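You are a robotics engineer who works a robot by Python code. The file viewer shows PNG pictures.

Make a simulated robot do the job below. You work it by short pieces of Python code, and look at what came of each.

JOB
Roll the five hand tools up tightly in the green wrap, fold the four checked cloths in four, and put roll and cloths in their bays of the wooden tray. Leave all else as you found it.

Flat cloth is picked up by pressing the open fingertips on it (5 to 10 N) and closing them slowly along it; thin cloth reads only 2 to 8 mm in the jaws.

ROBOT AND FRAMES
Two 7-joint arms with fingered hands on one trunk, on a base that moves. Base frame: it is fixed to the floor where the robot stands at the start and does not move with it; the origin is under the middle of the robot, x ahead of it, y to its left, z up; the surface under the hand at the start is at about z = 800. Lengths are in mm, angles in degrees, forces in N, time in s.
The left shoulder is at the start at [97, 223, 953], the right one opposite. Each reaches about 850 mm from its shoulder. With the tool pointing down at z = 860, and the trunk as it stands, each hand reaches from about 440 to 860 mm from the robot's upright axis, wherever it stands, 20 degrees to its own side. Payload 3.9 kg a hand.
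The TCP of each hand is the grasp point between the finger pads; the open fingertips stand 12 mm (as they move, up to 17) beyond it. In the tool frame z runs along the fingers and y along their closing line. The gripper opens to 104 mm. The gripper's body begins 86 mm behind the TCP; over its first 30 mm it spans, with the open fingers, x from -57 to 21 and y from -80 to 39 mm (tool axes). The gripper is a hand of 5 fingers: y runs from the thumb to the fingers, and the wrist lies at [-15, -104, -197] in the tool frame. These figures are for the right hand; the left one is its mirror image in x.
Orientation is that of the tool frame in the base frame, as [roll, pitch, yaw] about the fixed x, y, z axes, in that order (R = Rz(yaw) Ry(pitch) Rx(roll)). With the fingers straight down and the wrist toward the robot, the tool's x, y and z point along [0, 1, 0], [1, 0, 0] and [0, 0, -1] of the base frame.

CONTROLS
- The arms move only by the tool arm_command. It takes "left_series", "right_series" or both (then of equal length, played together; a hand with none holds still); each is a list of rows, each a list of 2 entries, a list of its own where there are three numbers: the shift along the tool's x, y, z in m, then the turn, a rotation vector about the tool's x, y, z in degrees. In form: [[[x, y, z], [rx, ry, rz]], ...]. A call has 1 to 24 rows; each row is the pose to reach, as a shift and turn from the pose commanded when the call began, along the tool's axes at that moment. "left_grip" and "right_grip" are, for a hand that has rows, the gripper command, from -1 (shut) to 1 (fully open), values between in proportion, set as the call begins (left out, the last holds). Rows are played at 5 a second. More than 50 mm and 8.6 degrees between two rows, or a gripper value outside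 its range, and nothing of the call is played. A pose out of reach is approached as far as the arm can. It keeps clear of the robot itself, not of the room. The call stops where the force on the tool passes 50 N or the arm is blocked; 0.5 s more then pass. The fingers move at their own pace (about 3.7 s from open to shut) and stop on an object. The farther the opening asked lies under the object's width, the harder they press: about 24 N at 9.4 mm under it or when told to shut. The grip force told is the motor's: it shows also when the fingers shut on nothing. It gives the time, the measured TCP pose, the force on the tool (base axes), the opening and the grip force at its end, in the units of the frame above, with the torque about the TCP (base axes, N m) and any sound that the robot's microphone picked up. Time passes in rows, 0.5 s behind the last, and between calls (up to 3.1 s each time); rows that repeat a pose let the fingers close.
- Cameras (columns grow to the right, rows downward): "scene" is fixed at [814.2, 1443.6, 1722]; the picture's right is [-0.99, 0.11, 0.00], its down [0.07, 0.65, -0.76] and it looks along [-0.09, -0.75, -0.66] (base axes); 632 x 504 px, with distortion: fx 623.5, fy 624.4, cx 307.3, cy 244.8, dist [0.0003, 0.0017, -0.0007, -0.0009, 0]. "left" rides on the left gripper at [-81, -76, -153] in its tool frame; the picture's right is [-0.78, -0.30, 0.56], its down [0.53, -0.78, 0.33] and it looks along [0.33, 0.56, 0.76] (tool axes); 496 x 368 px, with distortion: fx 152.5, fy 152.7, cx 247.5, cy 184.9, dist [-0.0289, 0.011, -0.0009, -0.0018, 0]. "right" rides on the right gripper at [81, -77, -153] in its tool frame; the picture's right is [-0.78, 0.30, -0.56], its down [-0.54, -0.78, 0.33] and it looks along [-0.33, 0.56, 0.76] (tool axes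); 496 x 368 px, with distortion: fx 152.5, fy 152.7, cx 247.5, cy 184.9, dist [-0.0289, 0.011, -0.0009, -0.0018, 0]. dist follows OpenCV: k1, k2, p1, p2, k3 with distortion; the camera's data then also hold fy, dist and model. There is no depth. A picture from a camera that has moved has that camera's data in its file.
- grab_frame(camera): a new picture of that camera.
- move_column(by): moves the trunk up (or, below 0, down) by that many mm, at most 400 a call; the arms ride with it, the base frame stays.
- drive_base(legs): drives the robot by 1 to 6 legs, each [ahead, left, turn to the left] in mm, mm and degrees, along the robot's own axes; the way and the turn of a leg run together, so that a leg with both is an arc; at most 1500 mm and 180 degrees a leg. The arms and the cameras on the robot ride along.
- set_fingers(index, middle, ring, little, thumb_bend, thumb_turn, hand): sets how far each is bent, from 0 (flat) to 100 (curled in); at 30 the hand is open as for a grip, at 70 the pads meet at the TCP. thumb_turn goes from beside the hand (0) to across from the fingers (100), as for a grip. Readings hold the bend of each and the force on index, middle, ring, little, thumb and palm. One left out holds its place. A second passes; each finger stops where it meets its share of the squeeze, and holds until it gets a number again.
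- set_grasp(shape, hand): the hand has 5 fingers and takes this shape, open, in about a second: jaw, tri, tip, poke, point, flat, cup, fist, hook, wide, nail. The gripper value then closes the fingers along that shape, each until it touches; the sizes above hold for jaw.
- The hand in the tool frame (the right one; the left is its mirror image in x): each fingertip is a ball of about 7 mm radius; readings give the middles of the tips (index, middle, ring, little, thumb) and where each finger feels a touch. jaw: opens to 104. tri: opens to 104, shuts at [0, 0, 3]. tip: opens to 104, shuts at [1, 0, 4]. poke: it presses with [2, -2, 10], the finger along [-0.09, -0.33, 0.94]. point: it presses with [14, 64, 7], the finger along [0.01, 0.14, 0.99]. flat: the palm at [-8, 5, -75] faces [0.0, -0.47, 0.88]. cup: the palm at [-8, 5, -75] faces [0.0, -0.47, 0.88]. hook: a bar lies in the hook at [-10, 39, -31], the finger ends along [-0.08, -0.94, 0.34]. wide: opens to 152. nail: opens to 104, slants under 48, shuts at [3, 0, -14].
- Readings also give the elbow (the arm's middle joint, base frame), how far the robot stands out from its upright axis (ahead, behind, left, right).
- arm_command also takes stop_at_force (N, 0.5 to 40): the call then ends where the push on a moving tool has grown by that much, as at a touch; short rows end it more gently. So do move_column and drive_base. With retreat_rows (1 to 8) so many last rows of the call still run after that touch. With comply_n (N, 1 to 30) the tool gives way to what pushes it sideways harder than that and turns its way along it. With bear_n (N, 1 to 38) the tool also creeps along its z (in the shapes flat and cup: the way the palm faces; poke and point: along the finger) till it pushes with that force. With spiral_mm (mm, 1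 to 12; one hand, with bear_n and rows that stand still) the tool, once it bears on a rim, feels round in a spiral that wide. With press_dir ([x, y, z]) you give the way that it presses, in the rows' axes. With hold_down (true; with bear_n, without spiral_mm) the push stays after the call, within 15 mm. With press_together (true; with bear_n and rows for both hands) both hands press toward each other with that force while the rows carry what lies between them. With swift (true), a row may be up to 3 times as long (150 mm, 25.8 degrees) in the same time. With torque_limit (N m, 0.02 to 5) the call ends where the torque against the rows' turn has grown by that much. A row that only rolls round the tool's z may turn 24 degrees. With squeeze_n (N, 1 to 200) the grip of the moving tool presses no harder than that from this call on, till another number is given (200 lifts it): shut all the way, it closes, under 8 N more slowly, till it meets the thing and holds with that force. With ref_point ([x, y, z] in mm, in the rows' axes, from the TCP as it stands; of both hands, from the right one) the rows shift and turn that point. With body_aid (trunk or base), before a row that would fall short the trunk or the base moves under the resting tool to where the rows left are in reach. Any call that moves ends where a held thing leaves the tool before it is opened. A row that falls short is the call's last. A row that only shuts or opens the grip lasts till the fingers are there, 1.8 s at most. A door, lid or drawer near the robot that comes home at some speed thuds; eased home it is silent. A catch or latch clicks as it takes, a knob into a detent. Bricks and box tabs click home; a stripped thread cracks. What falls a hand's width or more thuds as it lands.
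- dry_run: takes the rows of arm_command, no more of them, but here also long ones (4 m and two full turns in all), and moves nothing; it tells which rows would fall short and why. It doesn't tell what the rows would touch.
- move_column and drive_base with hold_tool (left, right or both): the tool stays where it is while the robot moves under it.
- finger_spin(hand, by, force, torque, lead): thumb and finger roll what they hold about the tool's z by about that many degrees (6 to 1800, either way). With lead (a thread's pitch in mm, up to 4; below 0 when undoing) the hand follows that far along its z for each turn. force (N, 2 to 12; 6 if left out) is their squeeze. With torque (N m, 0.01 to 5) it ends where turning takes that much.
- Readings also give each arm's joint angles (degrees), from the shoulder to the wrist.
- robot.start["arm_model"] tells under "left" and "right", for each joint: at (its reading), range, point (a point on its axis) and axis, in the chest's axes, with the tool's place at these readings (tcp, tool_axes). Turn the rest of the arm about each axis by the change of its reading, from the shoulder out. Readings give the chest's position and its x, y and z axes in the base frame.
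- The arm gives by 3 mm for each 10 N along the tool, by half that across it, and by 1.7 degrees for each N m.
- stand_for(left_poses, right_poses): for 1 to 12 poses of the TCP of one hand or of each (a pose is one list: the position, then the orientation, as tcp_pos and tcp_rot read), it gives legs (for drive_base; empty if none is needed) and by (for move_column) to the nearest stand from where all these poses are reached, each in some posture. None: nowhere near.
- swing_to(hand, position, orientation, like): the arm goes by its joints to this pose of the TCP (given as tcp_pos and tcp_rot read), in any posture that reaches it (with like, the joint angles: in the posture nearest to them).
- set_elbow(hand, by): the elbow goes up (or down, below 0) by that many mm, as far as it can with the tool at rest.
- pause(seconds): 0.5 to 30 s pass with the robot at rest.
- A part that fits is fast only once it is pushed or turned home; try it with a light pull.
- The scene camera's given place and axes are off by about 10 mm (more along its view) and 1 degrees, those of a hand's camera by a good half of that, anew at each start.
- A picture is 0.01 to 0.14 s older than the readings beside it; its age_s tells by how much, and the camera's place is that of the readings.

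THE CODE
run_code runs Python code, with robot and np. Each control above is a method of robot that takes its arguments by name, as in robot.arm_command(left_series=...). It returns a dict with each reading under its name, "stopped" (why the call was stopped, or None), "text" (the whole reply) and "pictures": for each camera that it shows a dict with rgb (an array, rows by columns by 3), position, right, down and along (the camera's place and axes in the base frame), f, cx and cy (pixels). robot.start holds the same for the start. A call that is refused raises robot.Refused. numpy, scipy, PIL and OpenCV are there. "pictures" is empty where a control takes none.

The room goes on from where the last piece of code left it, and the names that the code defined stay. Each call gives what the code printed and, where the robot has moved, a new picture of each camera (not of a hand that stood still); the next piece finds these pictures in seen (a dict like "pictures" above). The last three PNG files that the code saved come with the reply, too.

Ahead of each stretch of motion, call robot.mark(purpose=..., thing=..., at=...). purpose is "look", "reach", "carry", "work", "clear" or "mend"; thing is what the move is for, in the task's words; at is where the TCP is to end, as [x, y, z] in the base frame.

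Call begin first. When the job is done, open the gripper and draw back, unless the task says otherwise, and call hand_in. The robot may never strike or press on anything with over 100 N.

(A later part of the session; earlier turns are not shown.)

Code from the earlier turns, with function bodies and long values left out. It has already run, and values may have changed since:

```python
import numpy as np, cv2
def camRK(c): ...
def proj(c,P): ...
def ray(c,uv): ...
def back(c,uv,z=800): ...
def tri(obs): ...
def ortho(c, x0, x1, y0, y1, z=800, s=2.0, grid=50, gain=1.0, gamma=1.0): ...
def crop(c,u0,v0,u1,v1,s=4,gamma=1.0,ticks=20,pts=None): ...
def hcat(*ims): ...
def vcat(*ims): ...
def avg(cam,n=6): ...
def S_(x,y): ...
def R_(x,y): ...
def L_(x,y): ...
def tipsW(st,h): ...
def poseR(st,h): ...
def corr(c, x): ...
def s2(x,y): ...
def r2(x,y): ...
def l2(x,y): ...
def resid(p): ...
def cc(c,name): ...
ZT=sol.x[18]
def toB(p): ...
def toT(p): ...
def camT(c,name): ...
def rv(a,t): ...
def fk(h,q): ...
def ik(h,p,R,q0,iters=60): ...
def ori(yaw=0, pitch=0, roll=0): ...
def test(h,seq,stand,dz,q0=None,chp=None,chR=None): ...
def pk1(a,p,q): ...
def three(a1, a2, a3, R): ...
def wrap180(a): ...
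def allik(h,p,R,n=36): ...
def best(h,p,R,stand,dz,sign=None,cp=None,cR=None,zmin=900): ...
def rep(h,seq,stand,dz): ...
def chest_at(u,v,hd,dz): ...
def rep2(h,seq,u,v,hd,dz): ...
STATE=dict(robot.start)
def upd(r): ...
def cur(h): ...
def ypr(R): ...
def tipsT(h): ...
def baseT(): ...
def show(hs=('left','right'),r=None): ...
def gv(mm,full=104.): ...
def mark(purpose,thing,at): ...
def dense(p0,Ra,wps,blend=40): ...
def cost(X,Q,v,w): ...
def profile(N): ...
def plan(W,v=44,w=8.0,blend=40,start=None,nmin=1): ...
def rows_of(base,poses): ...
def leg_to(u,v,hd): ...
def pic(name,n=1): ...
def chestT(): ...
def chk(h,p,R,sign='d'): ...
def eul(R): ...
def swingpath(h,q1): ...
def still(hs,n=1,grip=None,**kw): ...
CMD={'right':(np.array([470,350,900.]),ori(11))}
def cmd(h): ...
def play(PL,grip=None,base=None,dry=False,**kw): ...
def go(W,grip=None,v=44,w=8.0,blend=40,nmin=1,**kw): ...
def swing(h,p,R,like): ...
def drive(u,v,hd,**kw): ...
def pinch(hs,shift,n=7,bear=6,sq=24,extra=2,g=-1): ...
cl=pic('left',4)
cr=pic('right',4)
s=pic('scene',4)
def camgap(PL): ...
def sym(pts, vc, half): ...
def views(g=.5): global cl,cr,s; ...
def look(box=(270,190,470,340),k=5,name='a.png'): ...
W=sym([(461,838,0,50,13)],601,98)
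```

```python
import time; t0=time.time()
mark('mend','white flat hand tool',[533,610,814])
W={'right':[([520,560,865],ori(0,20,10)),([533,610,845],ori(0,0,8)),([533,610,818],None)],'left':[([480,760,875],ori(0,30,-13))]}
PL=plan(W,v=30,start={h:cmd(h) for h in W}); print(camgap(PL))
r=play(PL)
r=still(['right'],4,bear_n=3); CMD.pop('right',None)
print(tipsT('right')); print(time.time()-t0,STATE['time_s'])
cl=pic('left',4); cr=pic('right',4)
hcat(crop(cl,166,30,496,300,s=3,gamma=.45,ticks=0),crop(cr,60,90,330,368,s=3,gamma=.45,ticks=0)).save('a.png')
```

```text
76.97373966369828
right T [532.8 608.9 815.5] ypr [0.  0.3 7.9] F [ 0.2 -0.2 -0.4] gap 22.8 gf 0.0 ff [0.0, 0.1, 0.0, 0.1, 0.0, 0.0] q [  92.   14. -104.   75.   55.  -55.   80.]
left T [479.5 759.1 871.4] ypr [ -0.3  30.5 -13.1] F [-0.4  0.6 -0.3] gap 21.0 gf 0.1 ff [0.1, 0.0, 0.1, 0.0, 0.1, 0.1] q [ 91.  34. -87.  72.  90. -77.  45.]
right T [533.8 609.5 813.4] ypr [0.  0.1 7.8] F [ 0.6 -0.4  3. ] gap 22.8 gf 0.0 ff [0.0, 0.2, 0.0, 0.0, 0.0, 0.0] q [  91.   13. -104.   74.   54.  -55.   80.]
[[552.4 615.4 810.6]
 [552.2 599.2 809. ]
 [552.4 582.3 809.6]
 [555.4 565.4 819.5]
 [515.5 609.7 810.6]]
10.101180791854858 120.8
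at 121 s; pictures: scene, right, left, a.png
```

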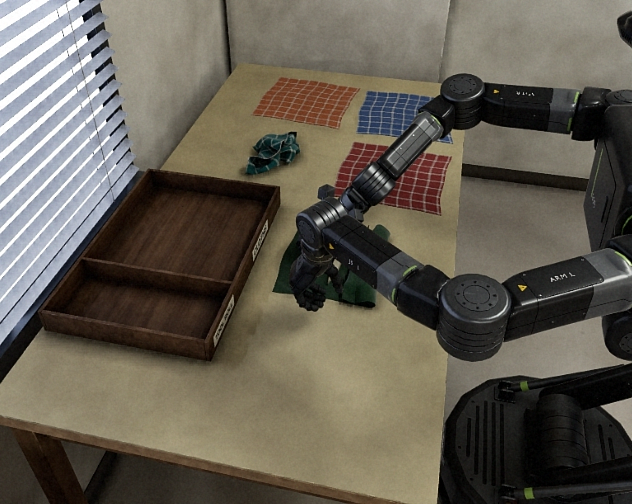

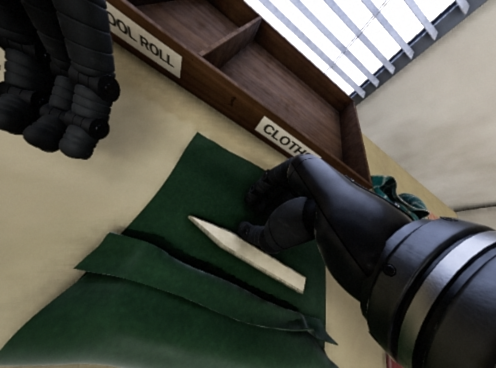

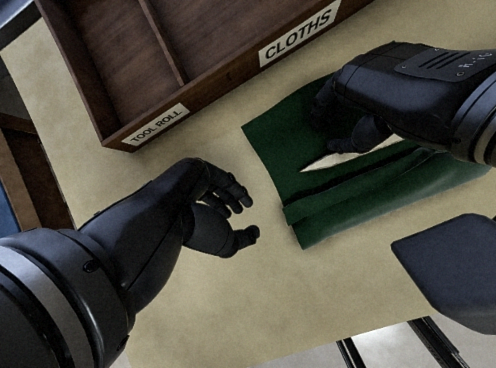

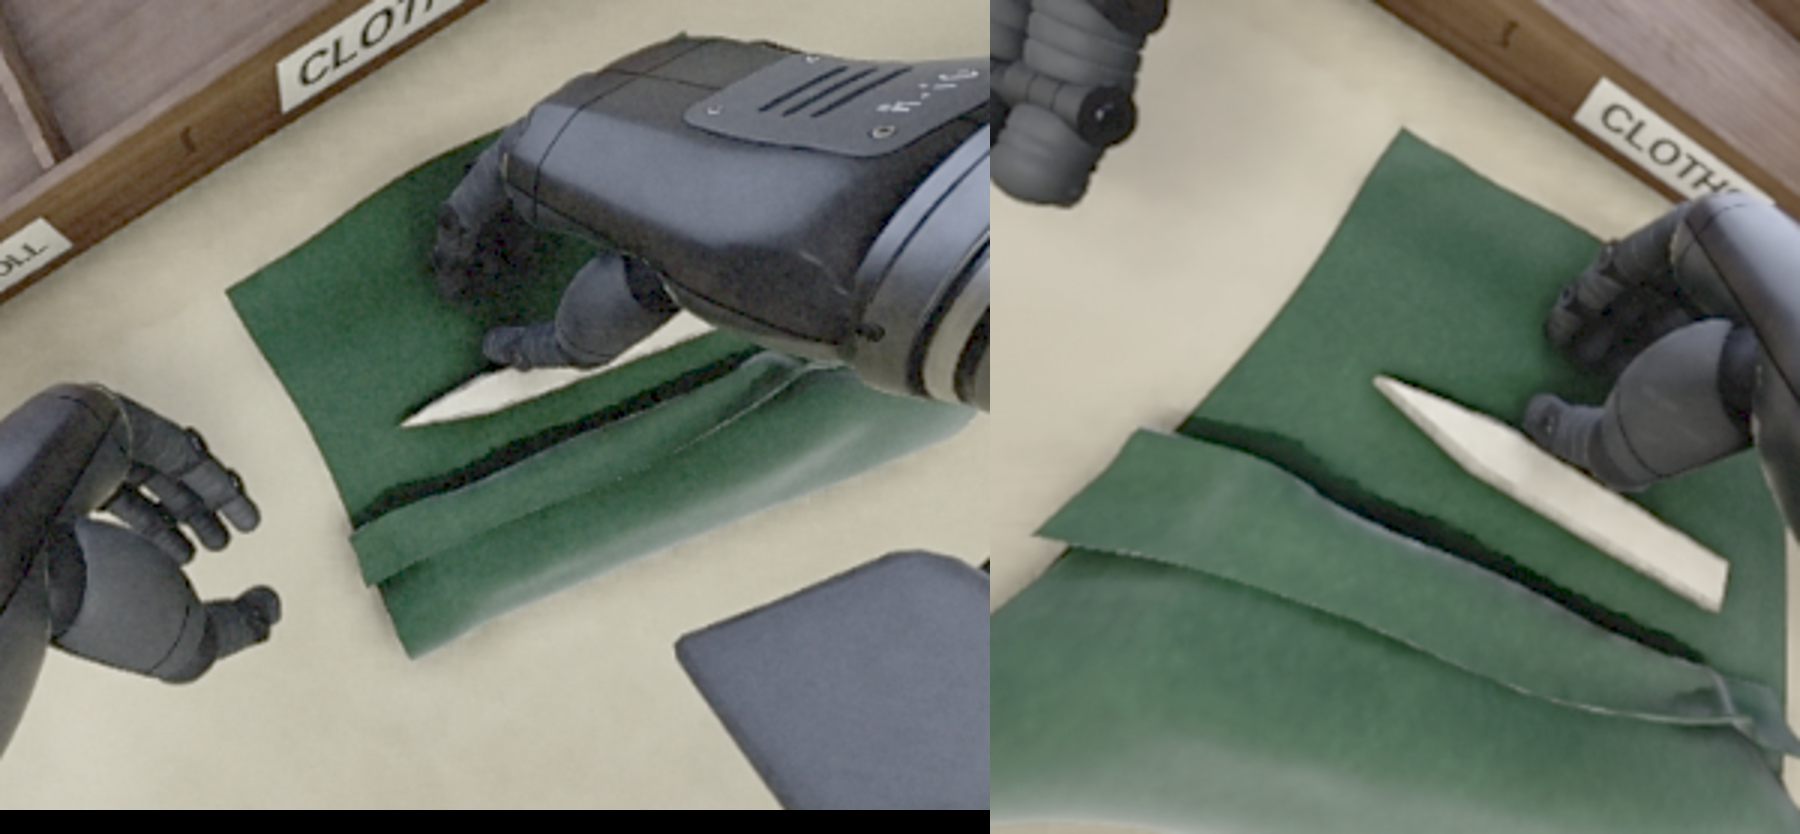

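```python
mark('mend','white flat hand tool',[517,610,813])
rows=[[[0,-16.5*min(1,(i+1)/6)/1000,0],[0,0,0]] for i in range(7)]
r=upd(robot.arm_command(right_series=rows,right_grip=gv(56),bear_n=3)); show(['right'],r); CMD.pop('right',None); print(tipsT('right'))
cl=pic('left',4); cr=pic('right',4)
hcat(crop(cl,166,30,496,300,s=3,gamma=.45,ticks=0),crop(cr,60,90,330,368,s=3,gamma=.45,ticks=0)).save('a.png')
hcat(*[ortho(c,370,560,450,750,z=ZT+12,s=3,gamma=.45,grid=20) for c in (cl,cr)]).save('o1.png')
```

```text
right T [518.5 609.6 814.2] ypr [-0.  -0.1  7.8] F [ 1.7 -0.1  4. ] gap 56.0 gf 0.1 ff [0.1, 0.7, 0.0, 0.1, 0.6, 0.0] q [  91.   15. -104.   79.   52.  -57.   83.]
[[553.4 615.9 811.3]
 [552.  600.1 808.4]
 [553.8 581.9 810.8]
 [555.7 565.2 820.8]
 [481.6 609.8 811.5]]
at 123 s; pictures: scene, right, a.png, o1.png
```

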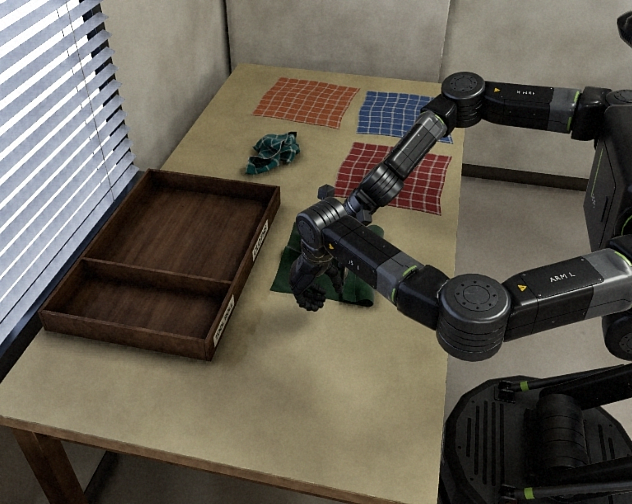

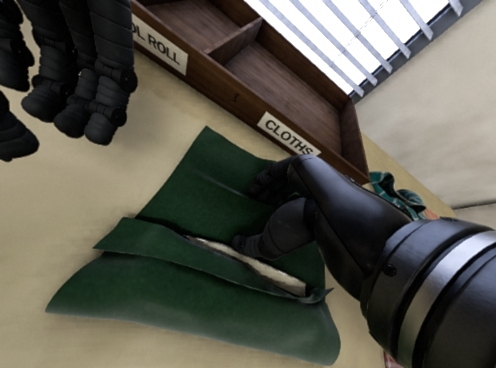

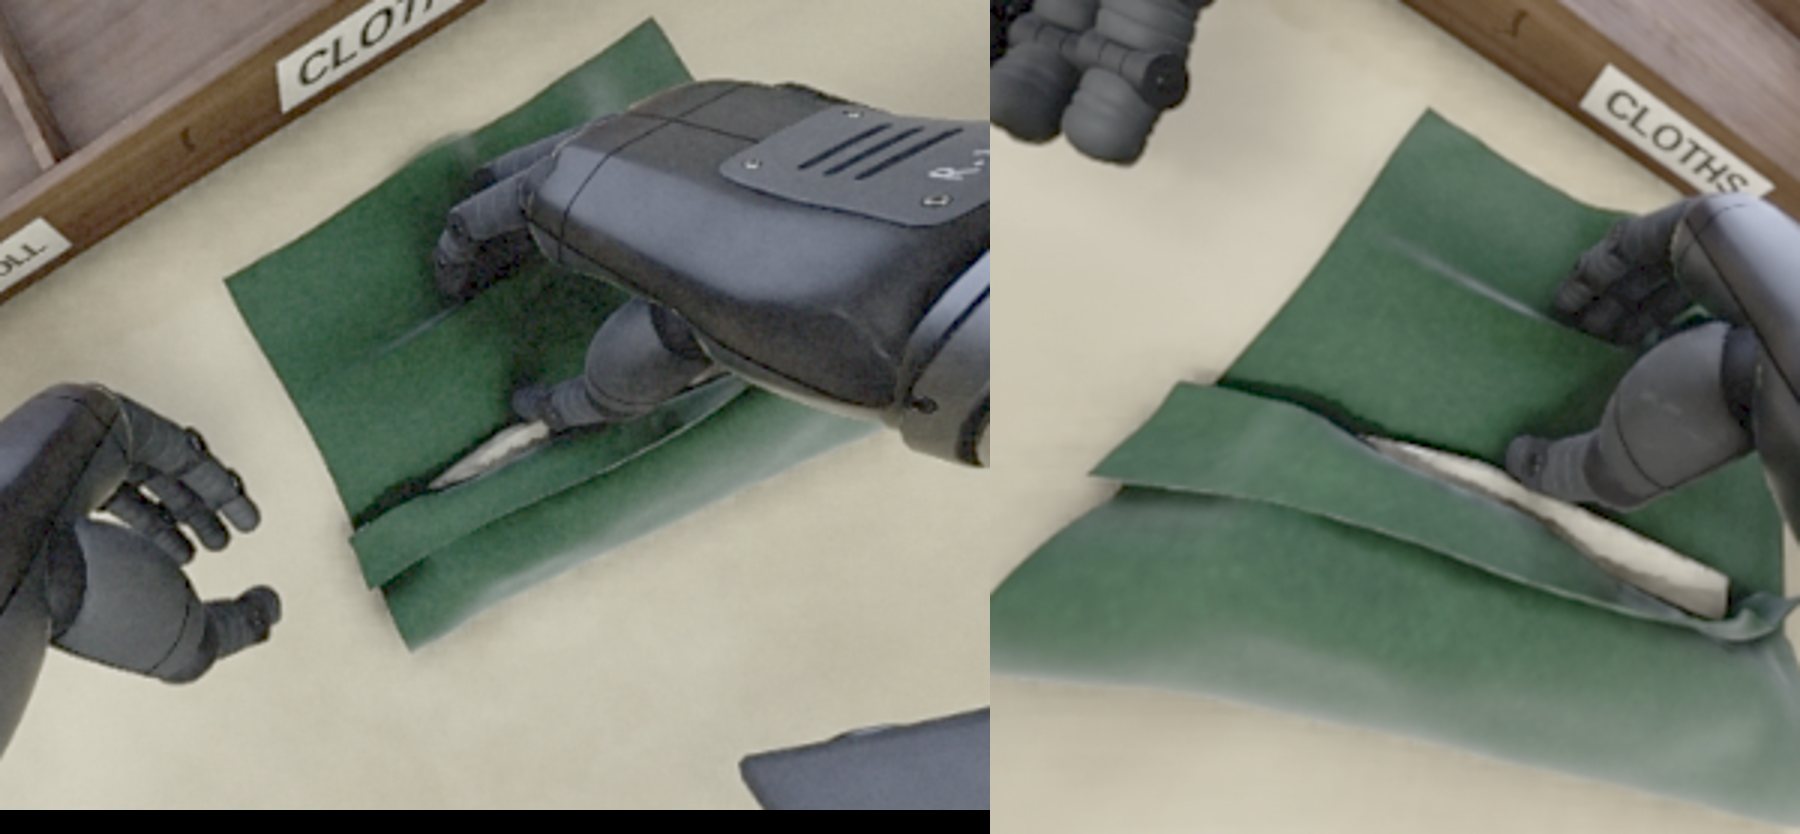

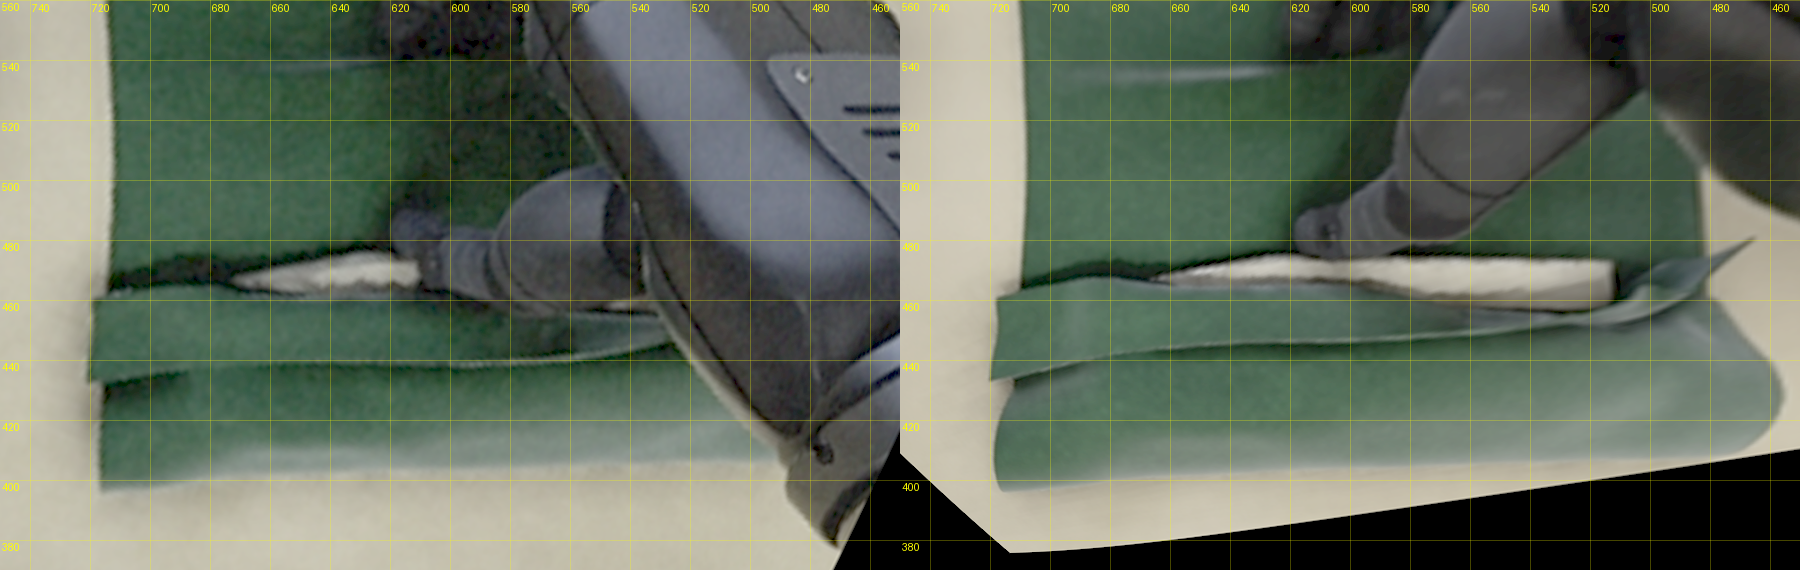

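```python
def at_tip(h,i,p,R,tips=None):
    t=np.array(STATE[h+'_fingertips'] if tips is None else tips)[i]; return (np.array(p,float)-R@t,R)
Rp=ori(0,-15,4)
mark('mend','green wrap',at_tip('right',4,[442,498,858],Rp)[0])
r=go({'right':[at_tip('right',4,[486,608,855],ori(0,0,8)),at_tip('right',4,[442,498,862],Rp)]},v=30,blend=25)
views()
vcat(hcat(*[ortho(c,380,540,440,750,z=ZT+12,s=3,gamma=.45,grid=20) for c in (cl,cr)]),hcat(*[ortho(c,380,540,440,750,z=ZT+30,s=3,gamma=.45,grid=20) for c in (cl,cr)])).save('o1.png')
hcat(crop(cl,250,90,496,300,s=4,gamma=.45,ticks=0),crop(cr,60,30,300,280,s=4,gamma=.45,ticks=0)).save('a.png'); print(cl['position'],cr['position'])
```

```text
right T [475.7 497.4 871.9] ypr [ -0.2 -14.7   4.5] F [-0.3 -0.1 -0.7] gap 56.3 gf 0.0 ff [0.1, 0.0, 0.0, 0.0, 0.0, 0.0] q [  97.   37. -107.  110.   31.  -64.   95.]
[ 499.2  713.8 1049.9] [ 363.1  565.9 1005.4]
at 125 s; pictures: scene, right, o1.png, a.png
```

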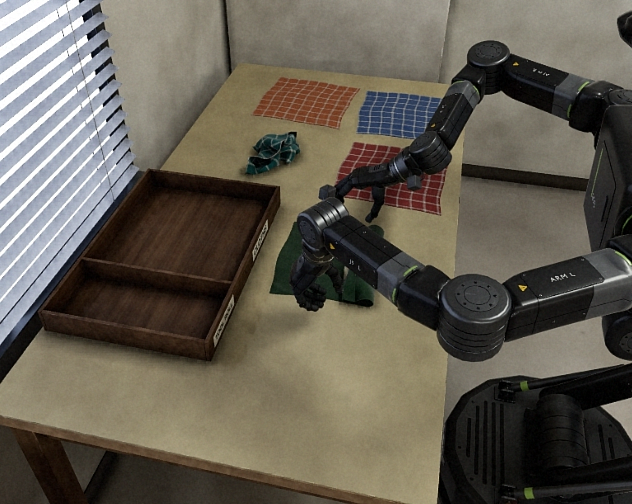

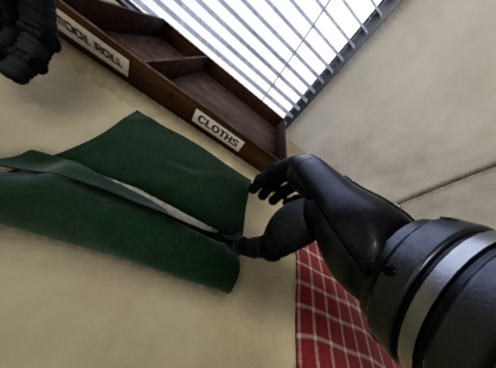

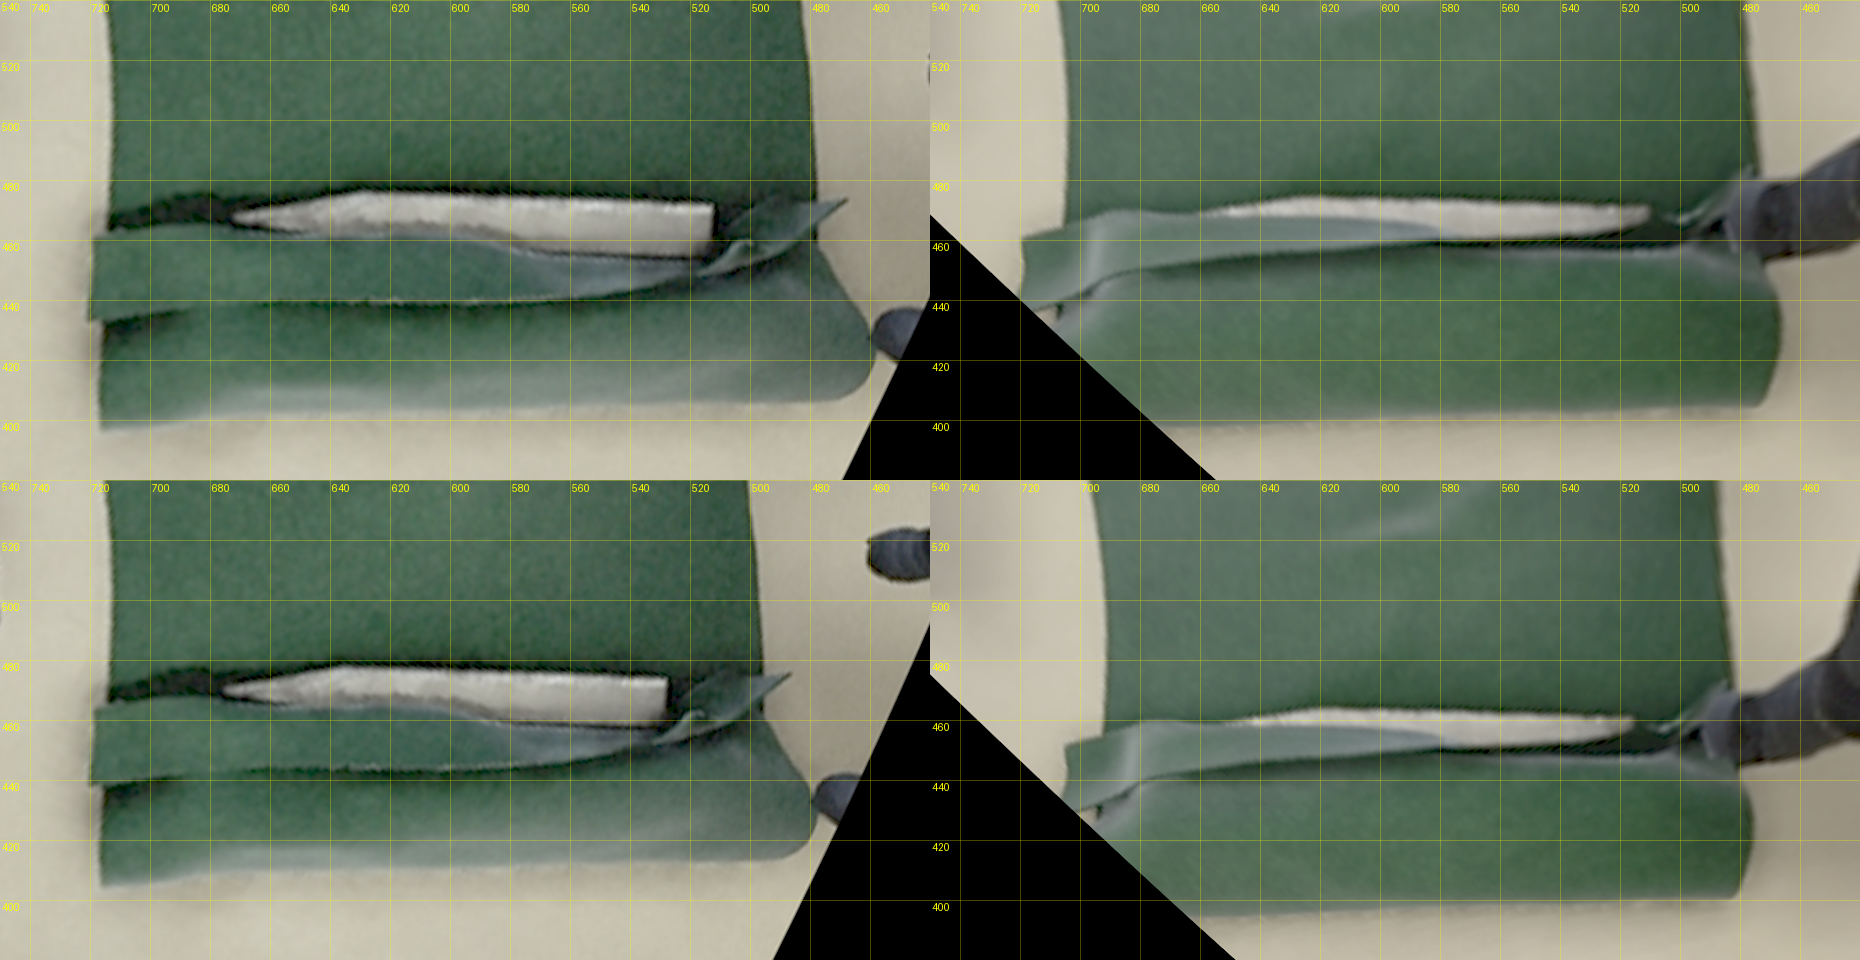

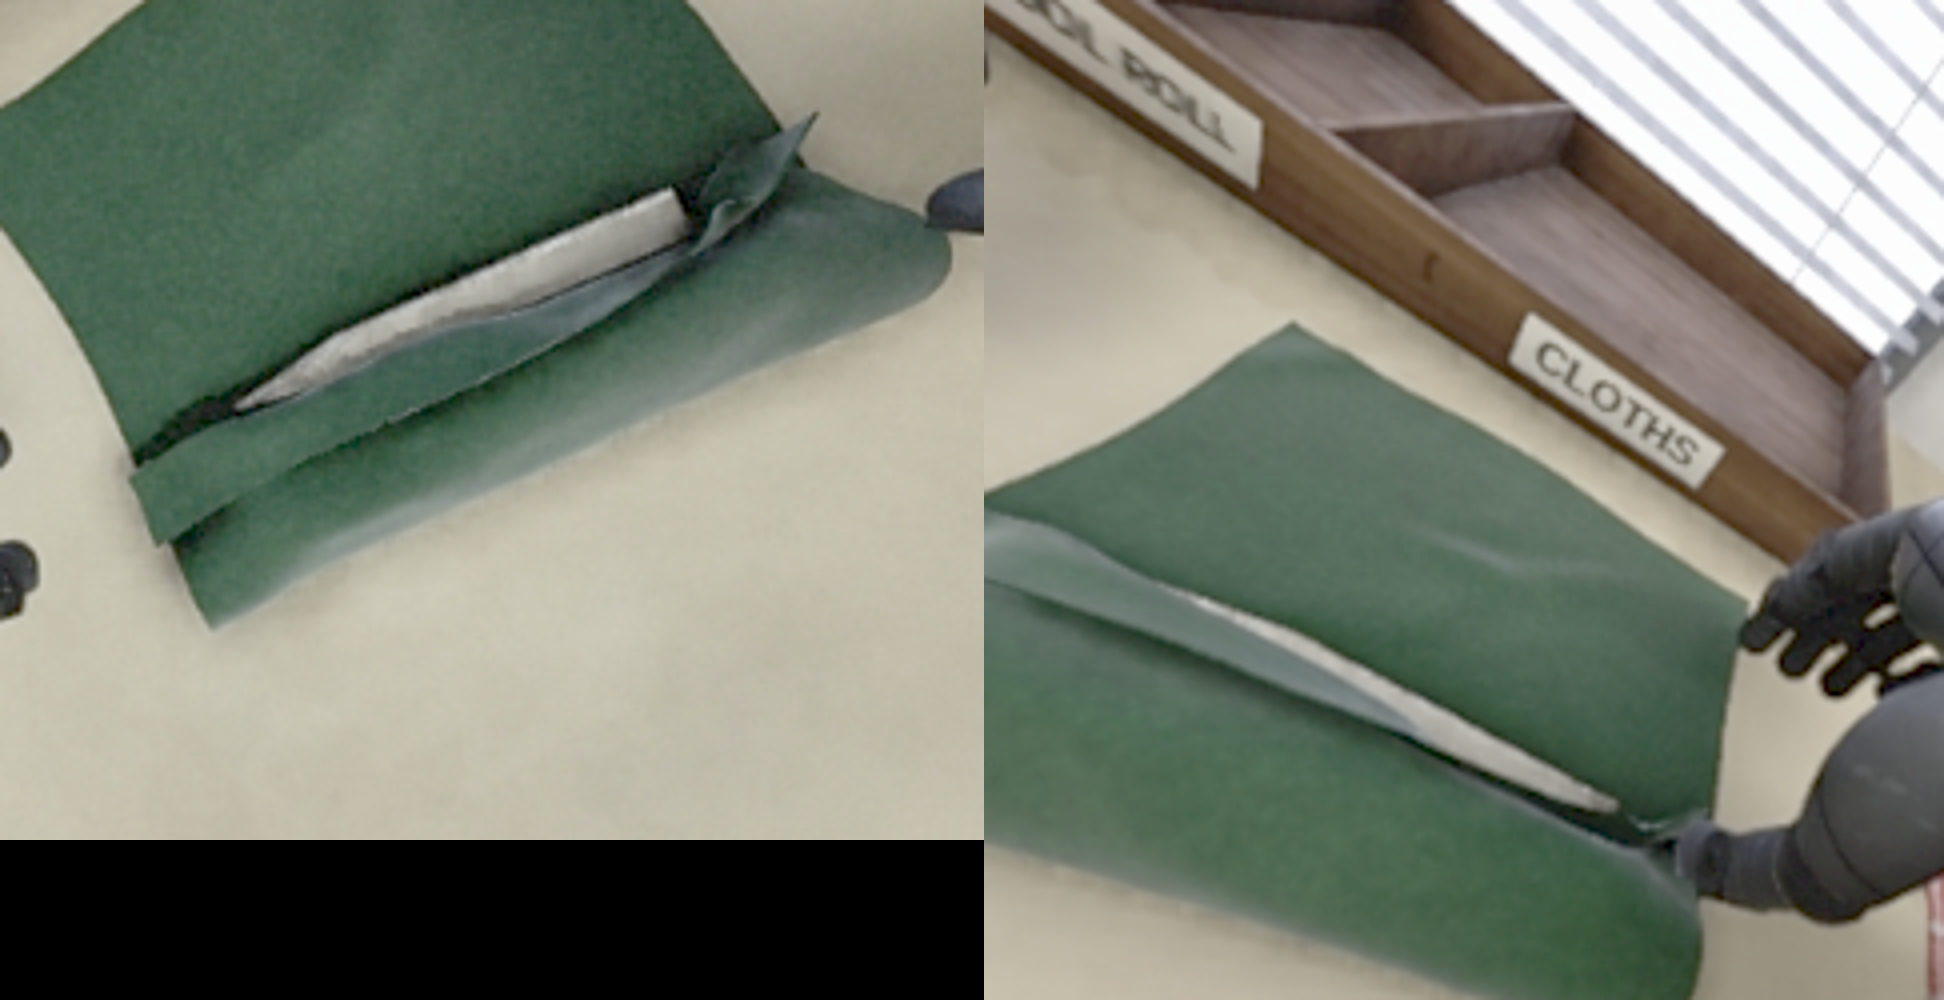

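```python
Rp=ori(30,15,15)
t=np.array(STATE['right_fingertips']); p,_=at_tip('right',0,[451,492,829],Rp); print(t@Rp.T+p)
W={'right':[at_tip('right',0,[452,488,862],Rp),at_tip('right',0,[451,490,830],Rp)],'left':[([530,900,900],ori(-10,15,-10))]}
d=go({'right':W['right']+[at_tip('right',0,[451,750,825],Rp)]},dry=True)
if 'every row' in d['text']:
    r=go(W,v=30,blend=15)
    mark('mend','green wrap',at_tip('right',0,[451,600,834],Rp)[0])
    r=go({'right':[at_tip('right',0,[452,510,834],Rp),at_tip('right',0,[453,600,834],Rp)]},v=12,blend=10)
    views(); hcat(crop(cl,250,60,496,300,s=4,gamma=.45,ticks=0),crop(cr,60,60,300,340,s=4,gamma=.45,ticks=0)).save('a.png')
```

```text
[[451.  492.  829. ]
 [458.8 477.1 824.1]
 [467.1 462.4 824.3]
 [479.4 448.9 831.4]
 [394.  452.9 846.6]]
dry 14 every row is in reach
right fingertips at the last pose, as now bent (base frame): [[659.0, 575.0, 823.0], [662.0, 559.0, 819.0], [665.0, 542.0, 818.0], [672.0, 525.0, 825.0], [593.0, 555.0, 841.0]]
right T [423.8 466.9 838.6] ypr [30.1 15.2 15.3] F [0.2 0.1 0.5] gap 56.3 gf 0.0 ff [0.0, 0.1, 0.0, 0.1, 0.0, 0.0] q [  99.   42. -107.   92.   97.  -50.   24.]
left T [529.9 899.4 896.4] ypr [-10.2  15.2 -10. ] F [-0.3  0.2 -0.2] gap 21.0 gf 0.2 ff [0.1, 0.1, 0.0, 0.1, 0.0, 0.1] q [ 91.  45. -82.  65.  90. -70.  13.]
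right T [426.1 578.1 842.8] ypr [30.1 15.2 15.2] F [0.6 0.2 0.3] gap 56.3 gf 0.1 ff [0.1, 0.1, 0.0, 0.0, 0.1, 0.1] q [ 100.   26. -108.   88.   94.  -49.   38.]
at 130 s; pictures: scene, right, left, a.png
```

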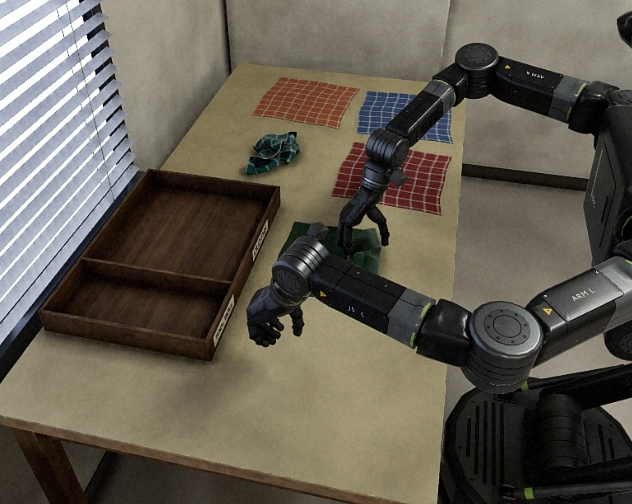

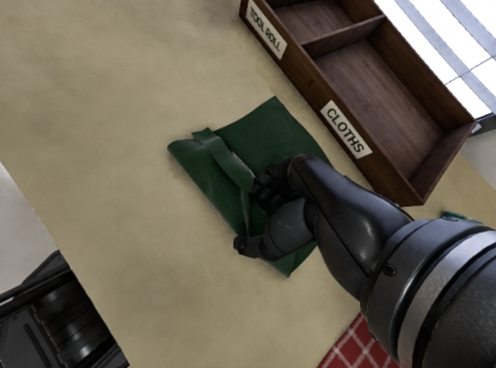

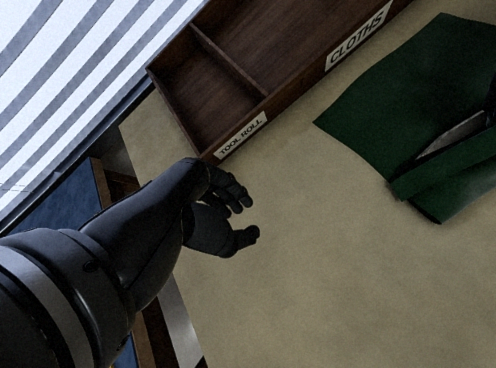

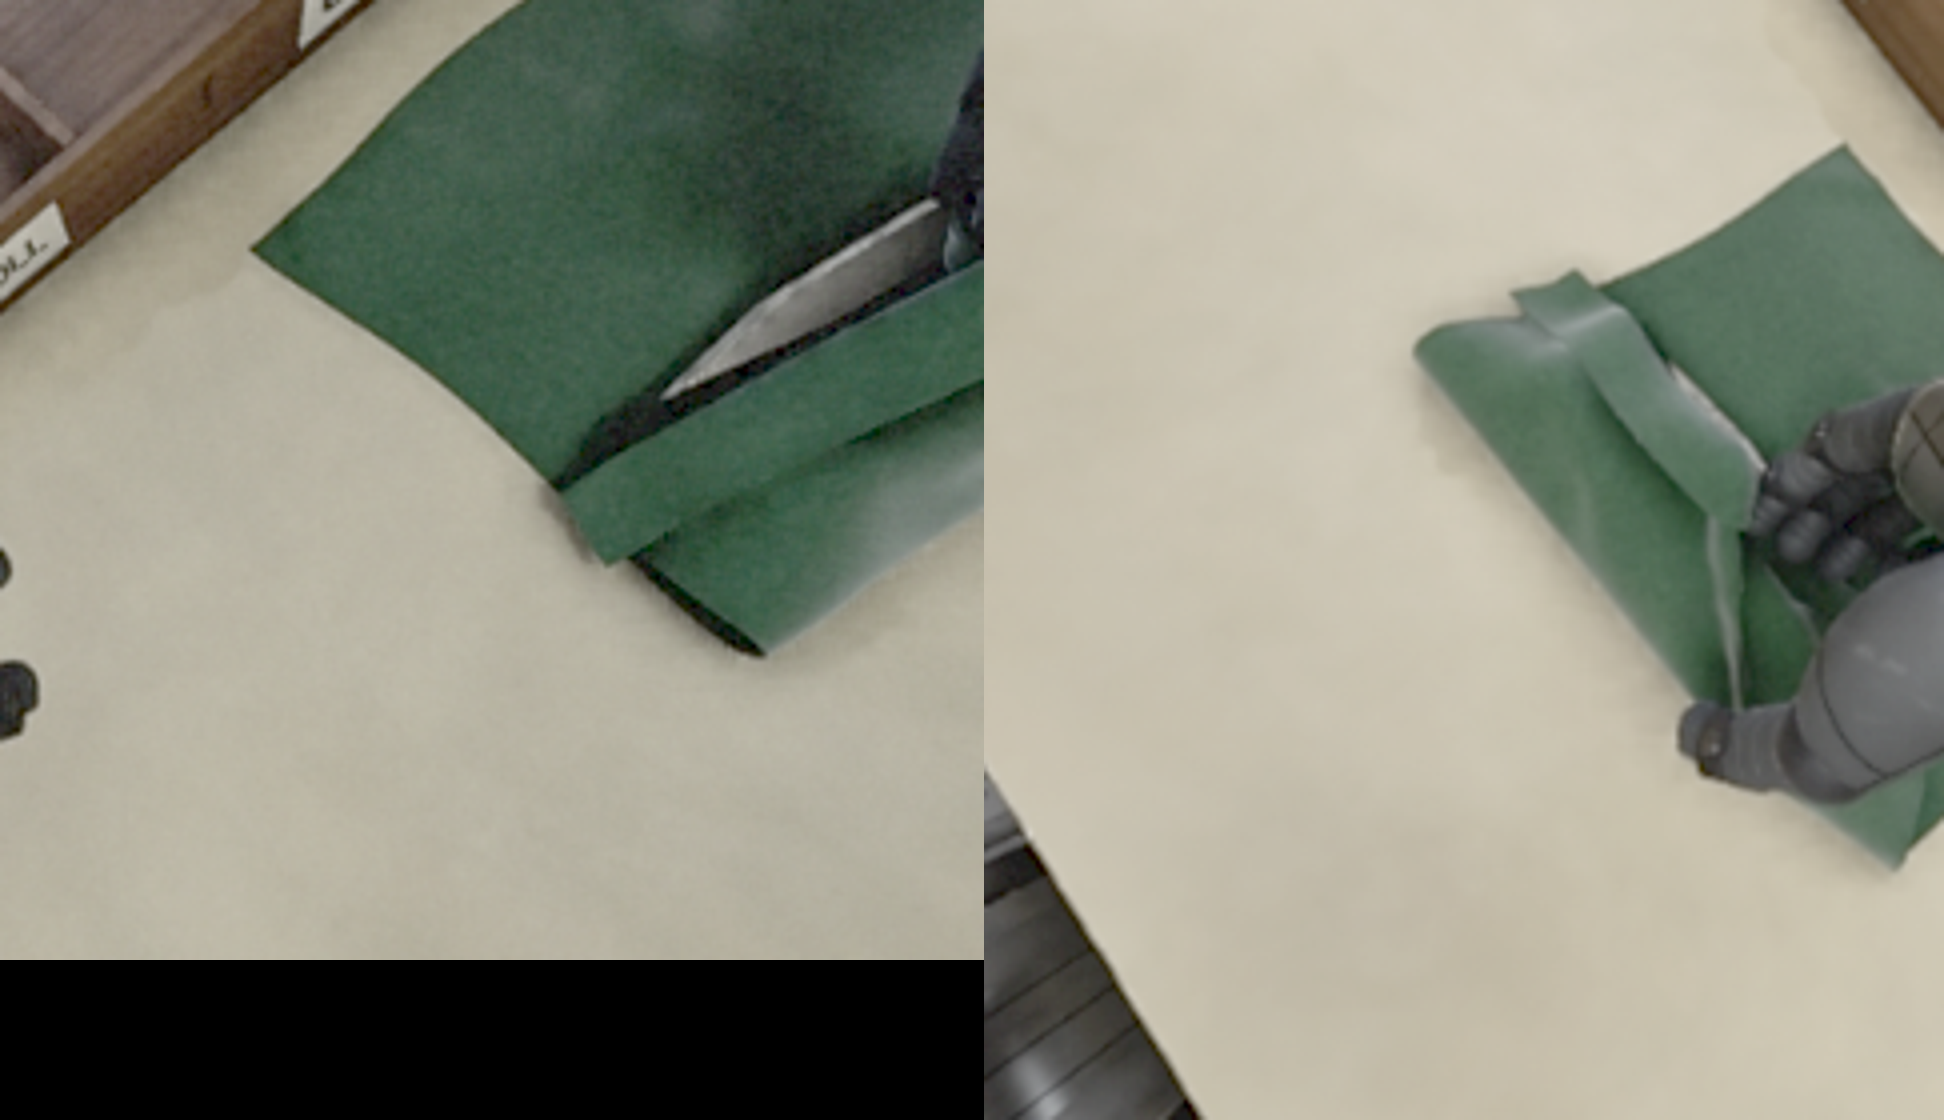

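```python
cr=pic('right',8); s=pic('scene',8); cl=pic('left',8)
hcat(crop(cr,155,110,330,290,s=6,gamma=.45,ticks=0,pts=tipsT('right')),crop(s,300,205,400,290,s=8,gamma=.45,ticks=0)).save('a.png')
hcat(*[ortho(c,370,640,440,750,z=ZT+20,s=3,gamma=.45,grid=20) for c in (cl,cr)]).save('o1.png'); print(tipsT('right'))
```

```text
[[451.4 600.5 831.6]
 [459.2 585.6 826.7]
 [467.5 570.9 826.8]
 [479.8 557.3 833.8]
 [394.6 561.3 849.4]]
at 130 s; pictures: a.png, o1.png
```

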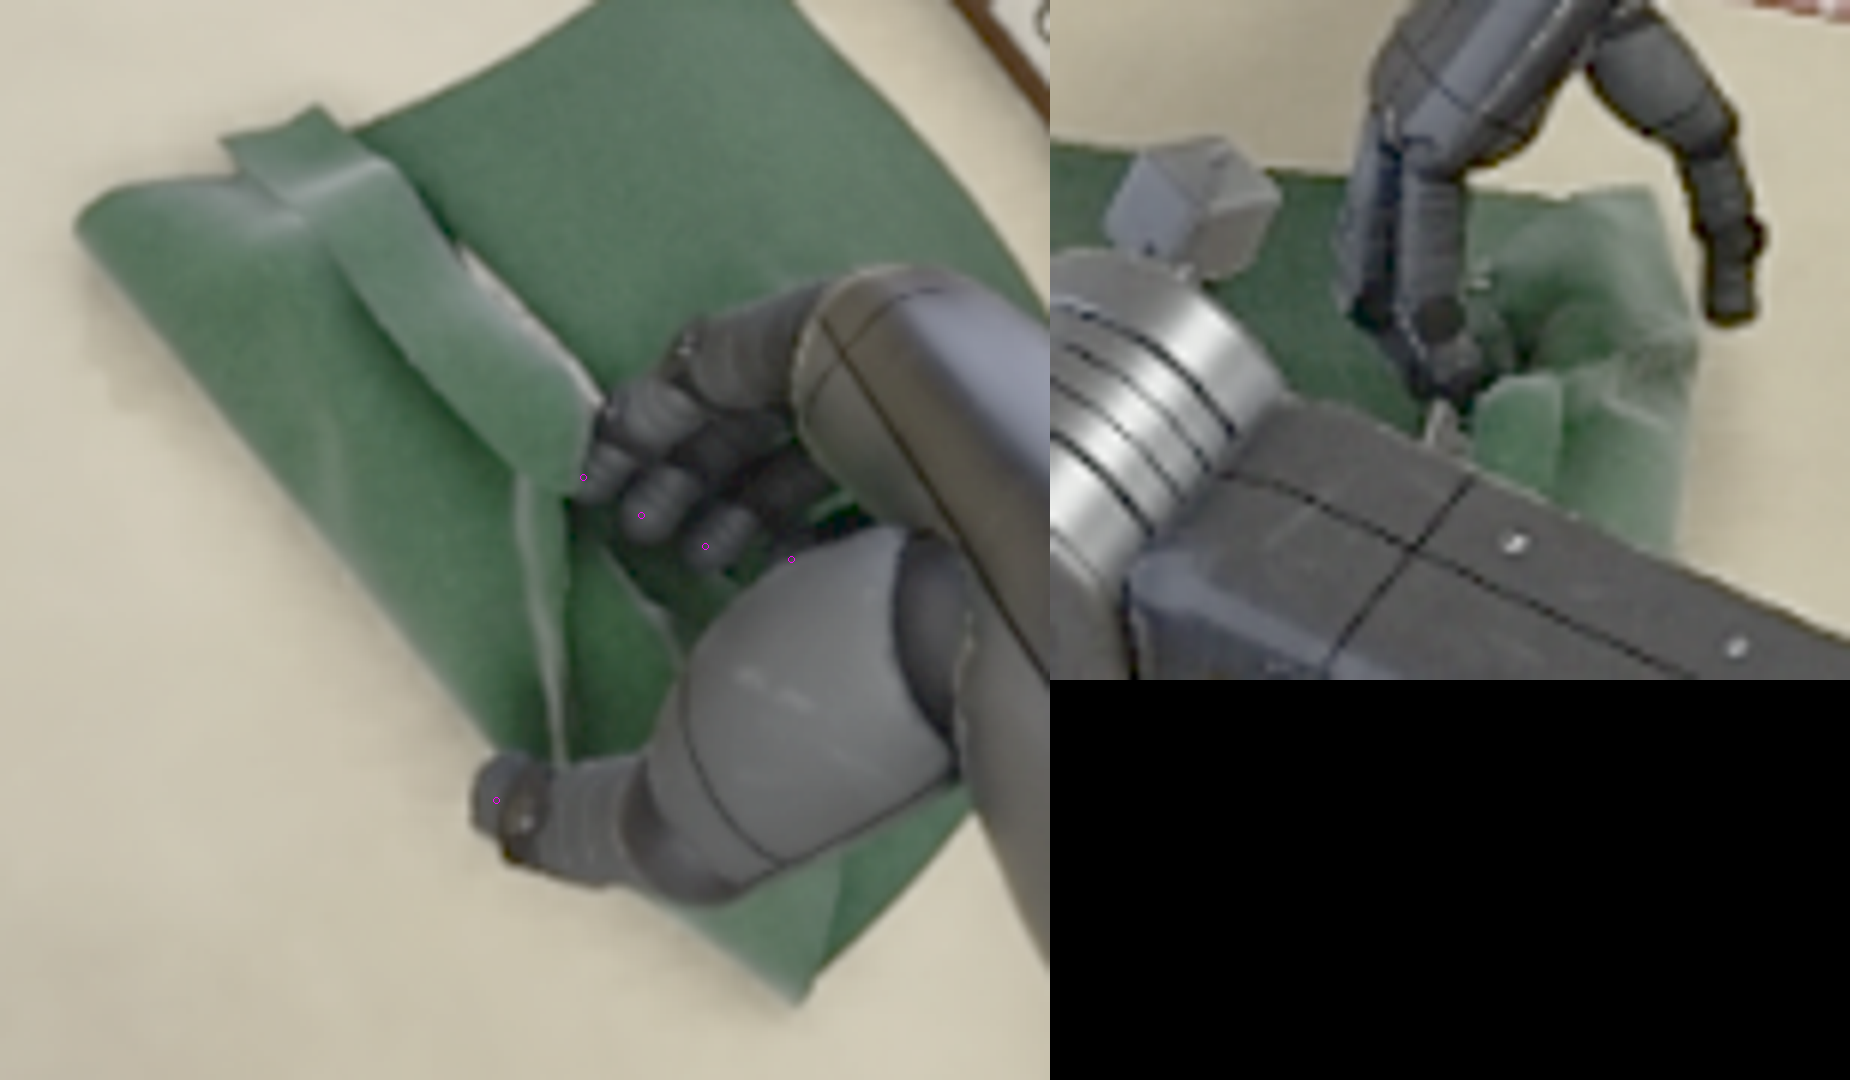

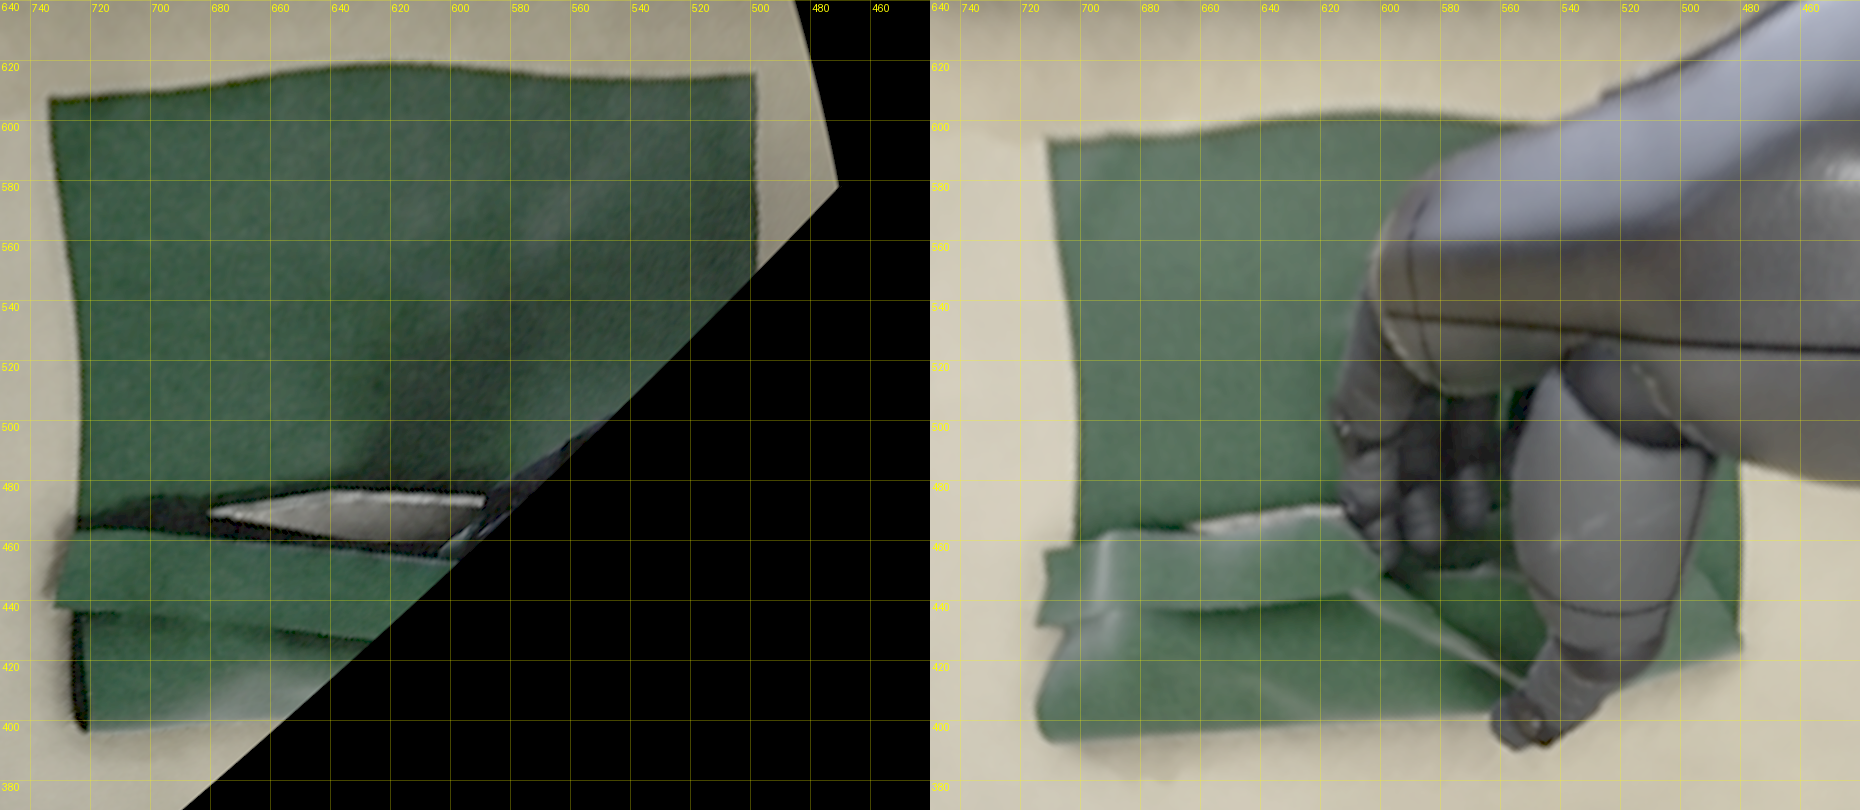

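```python
mark('mend','green wrap',at_tip('right',0,[495,604,824],Rp)[0])
r=go({'right':[at_tip('right',0,[456,610,834],Rp),at_tip('right',0,[476,610,830],Rp),at_tip('right',0,[492,600,826],Rp)]},v=8,blend=8)
cr=pic('right',6); a1=crop(cr,135,110,330,290,s=5,gamma=.45,ticks=0)
r=go({'right':[at_tip('right',0,[505,590,860],Rp),([500,490,880],ori(10,10,12))]},v=30,blend=15)
views()
hcat(a1,crop(cr,50,60,280,300,s=4,gamma=.45,ticks=0)).save('a.png')
hcat(*[ortho(c,370,640,440,750,z=ZT+20,s=3,gamma=.45,grid=20) for c in (cl,cr)]).save('o1.png')
```

```text
right T [465.  578.  835.1] ypr [30.1 15.2 15.3] F [0.3 0.2 0.6] gap 56.3 gf 0.1 ff [0.0, 0.1, 0.1, 0.1, 0.1, 0.0] q [  97.   22. -106.   76.   98.  -50.   28.]
right T [498.4 489.7 877.1] ypr [10.1 10.1 12.2] F [ 0.2  0.1 -0.2] gap 56.3 gf 0.0 ff [0.0, 0.0, 0.0, 0.0, 0.0, 0.0] q [ 105.   33. -111.   85.   88.  -48.   50.]
at 134 s; pictures: scene, right, a.png, o1.png
```

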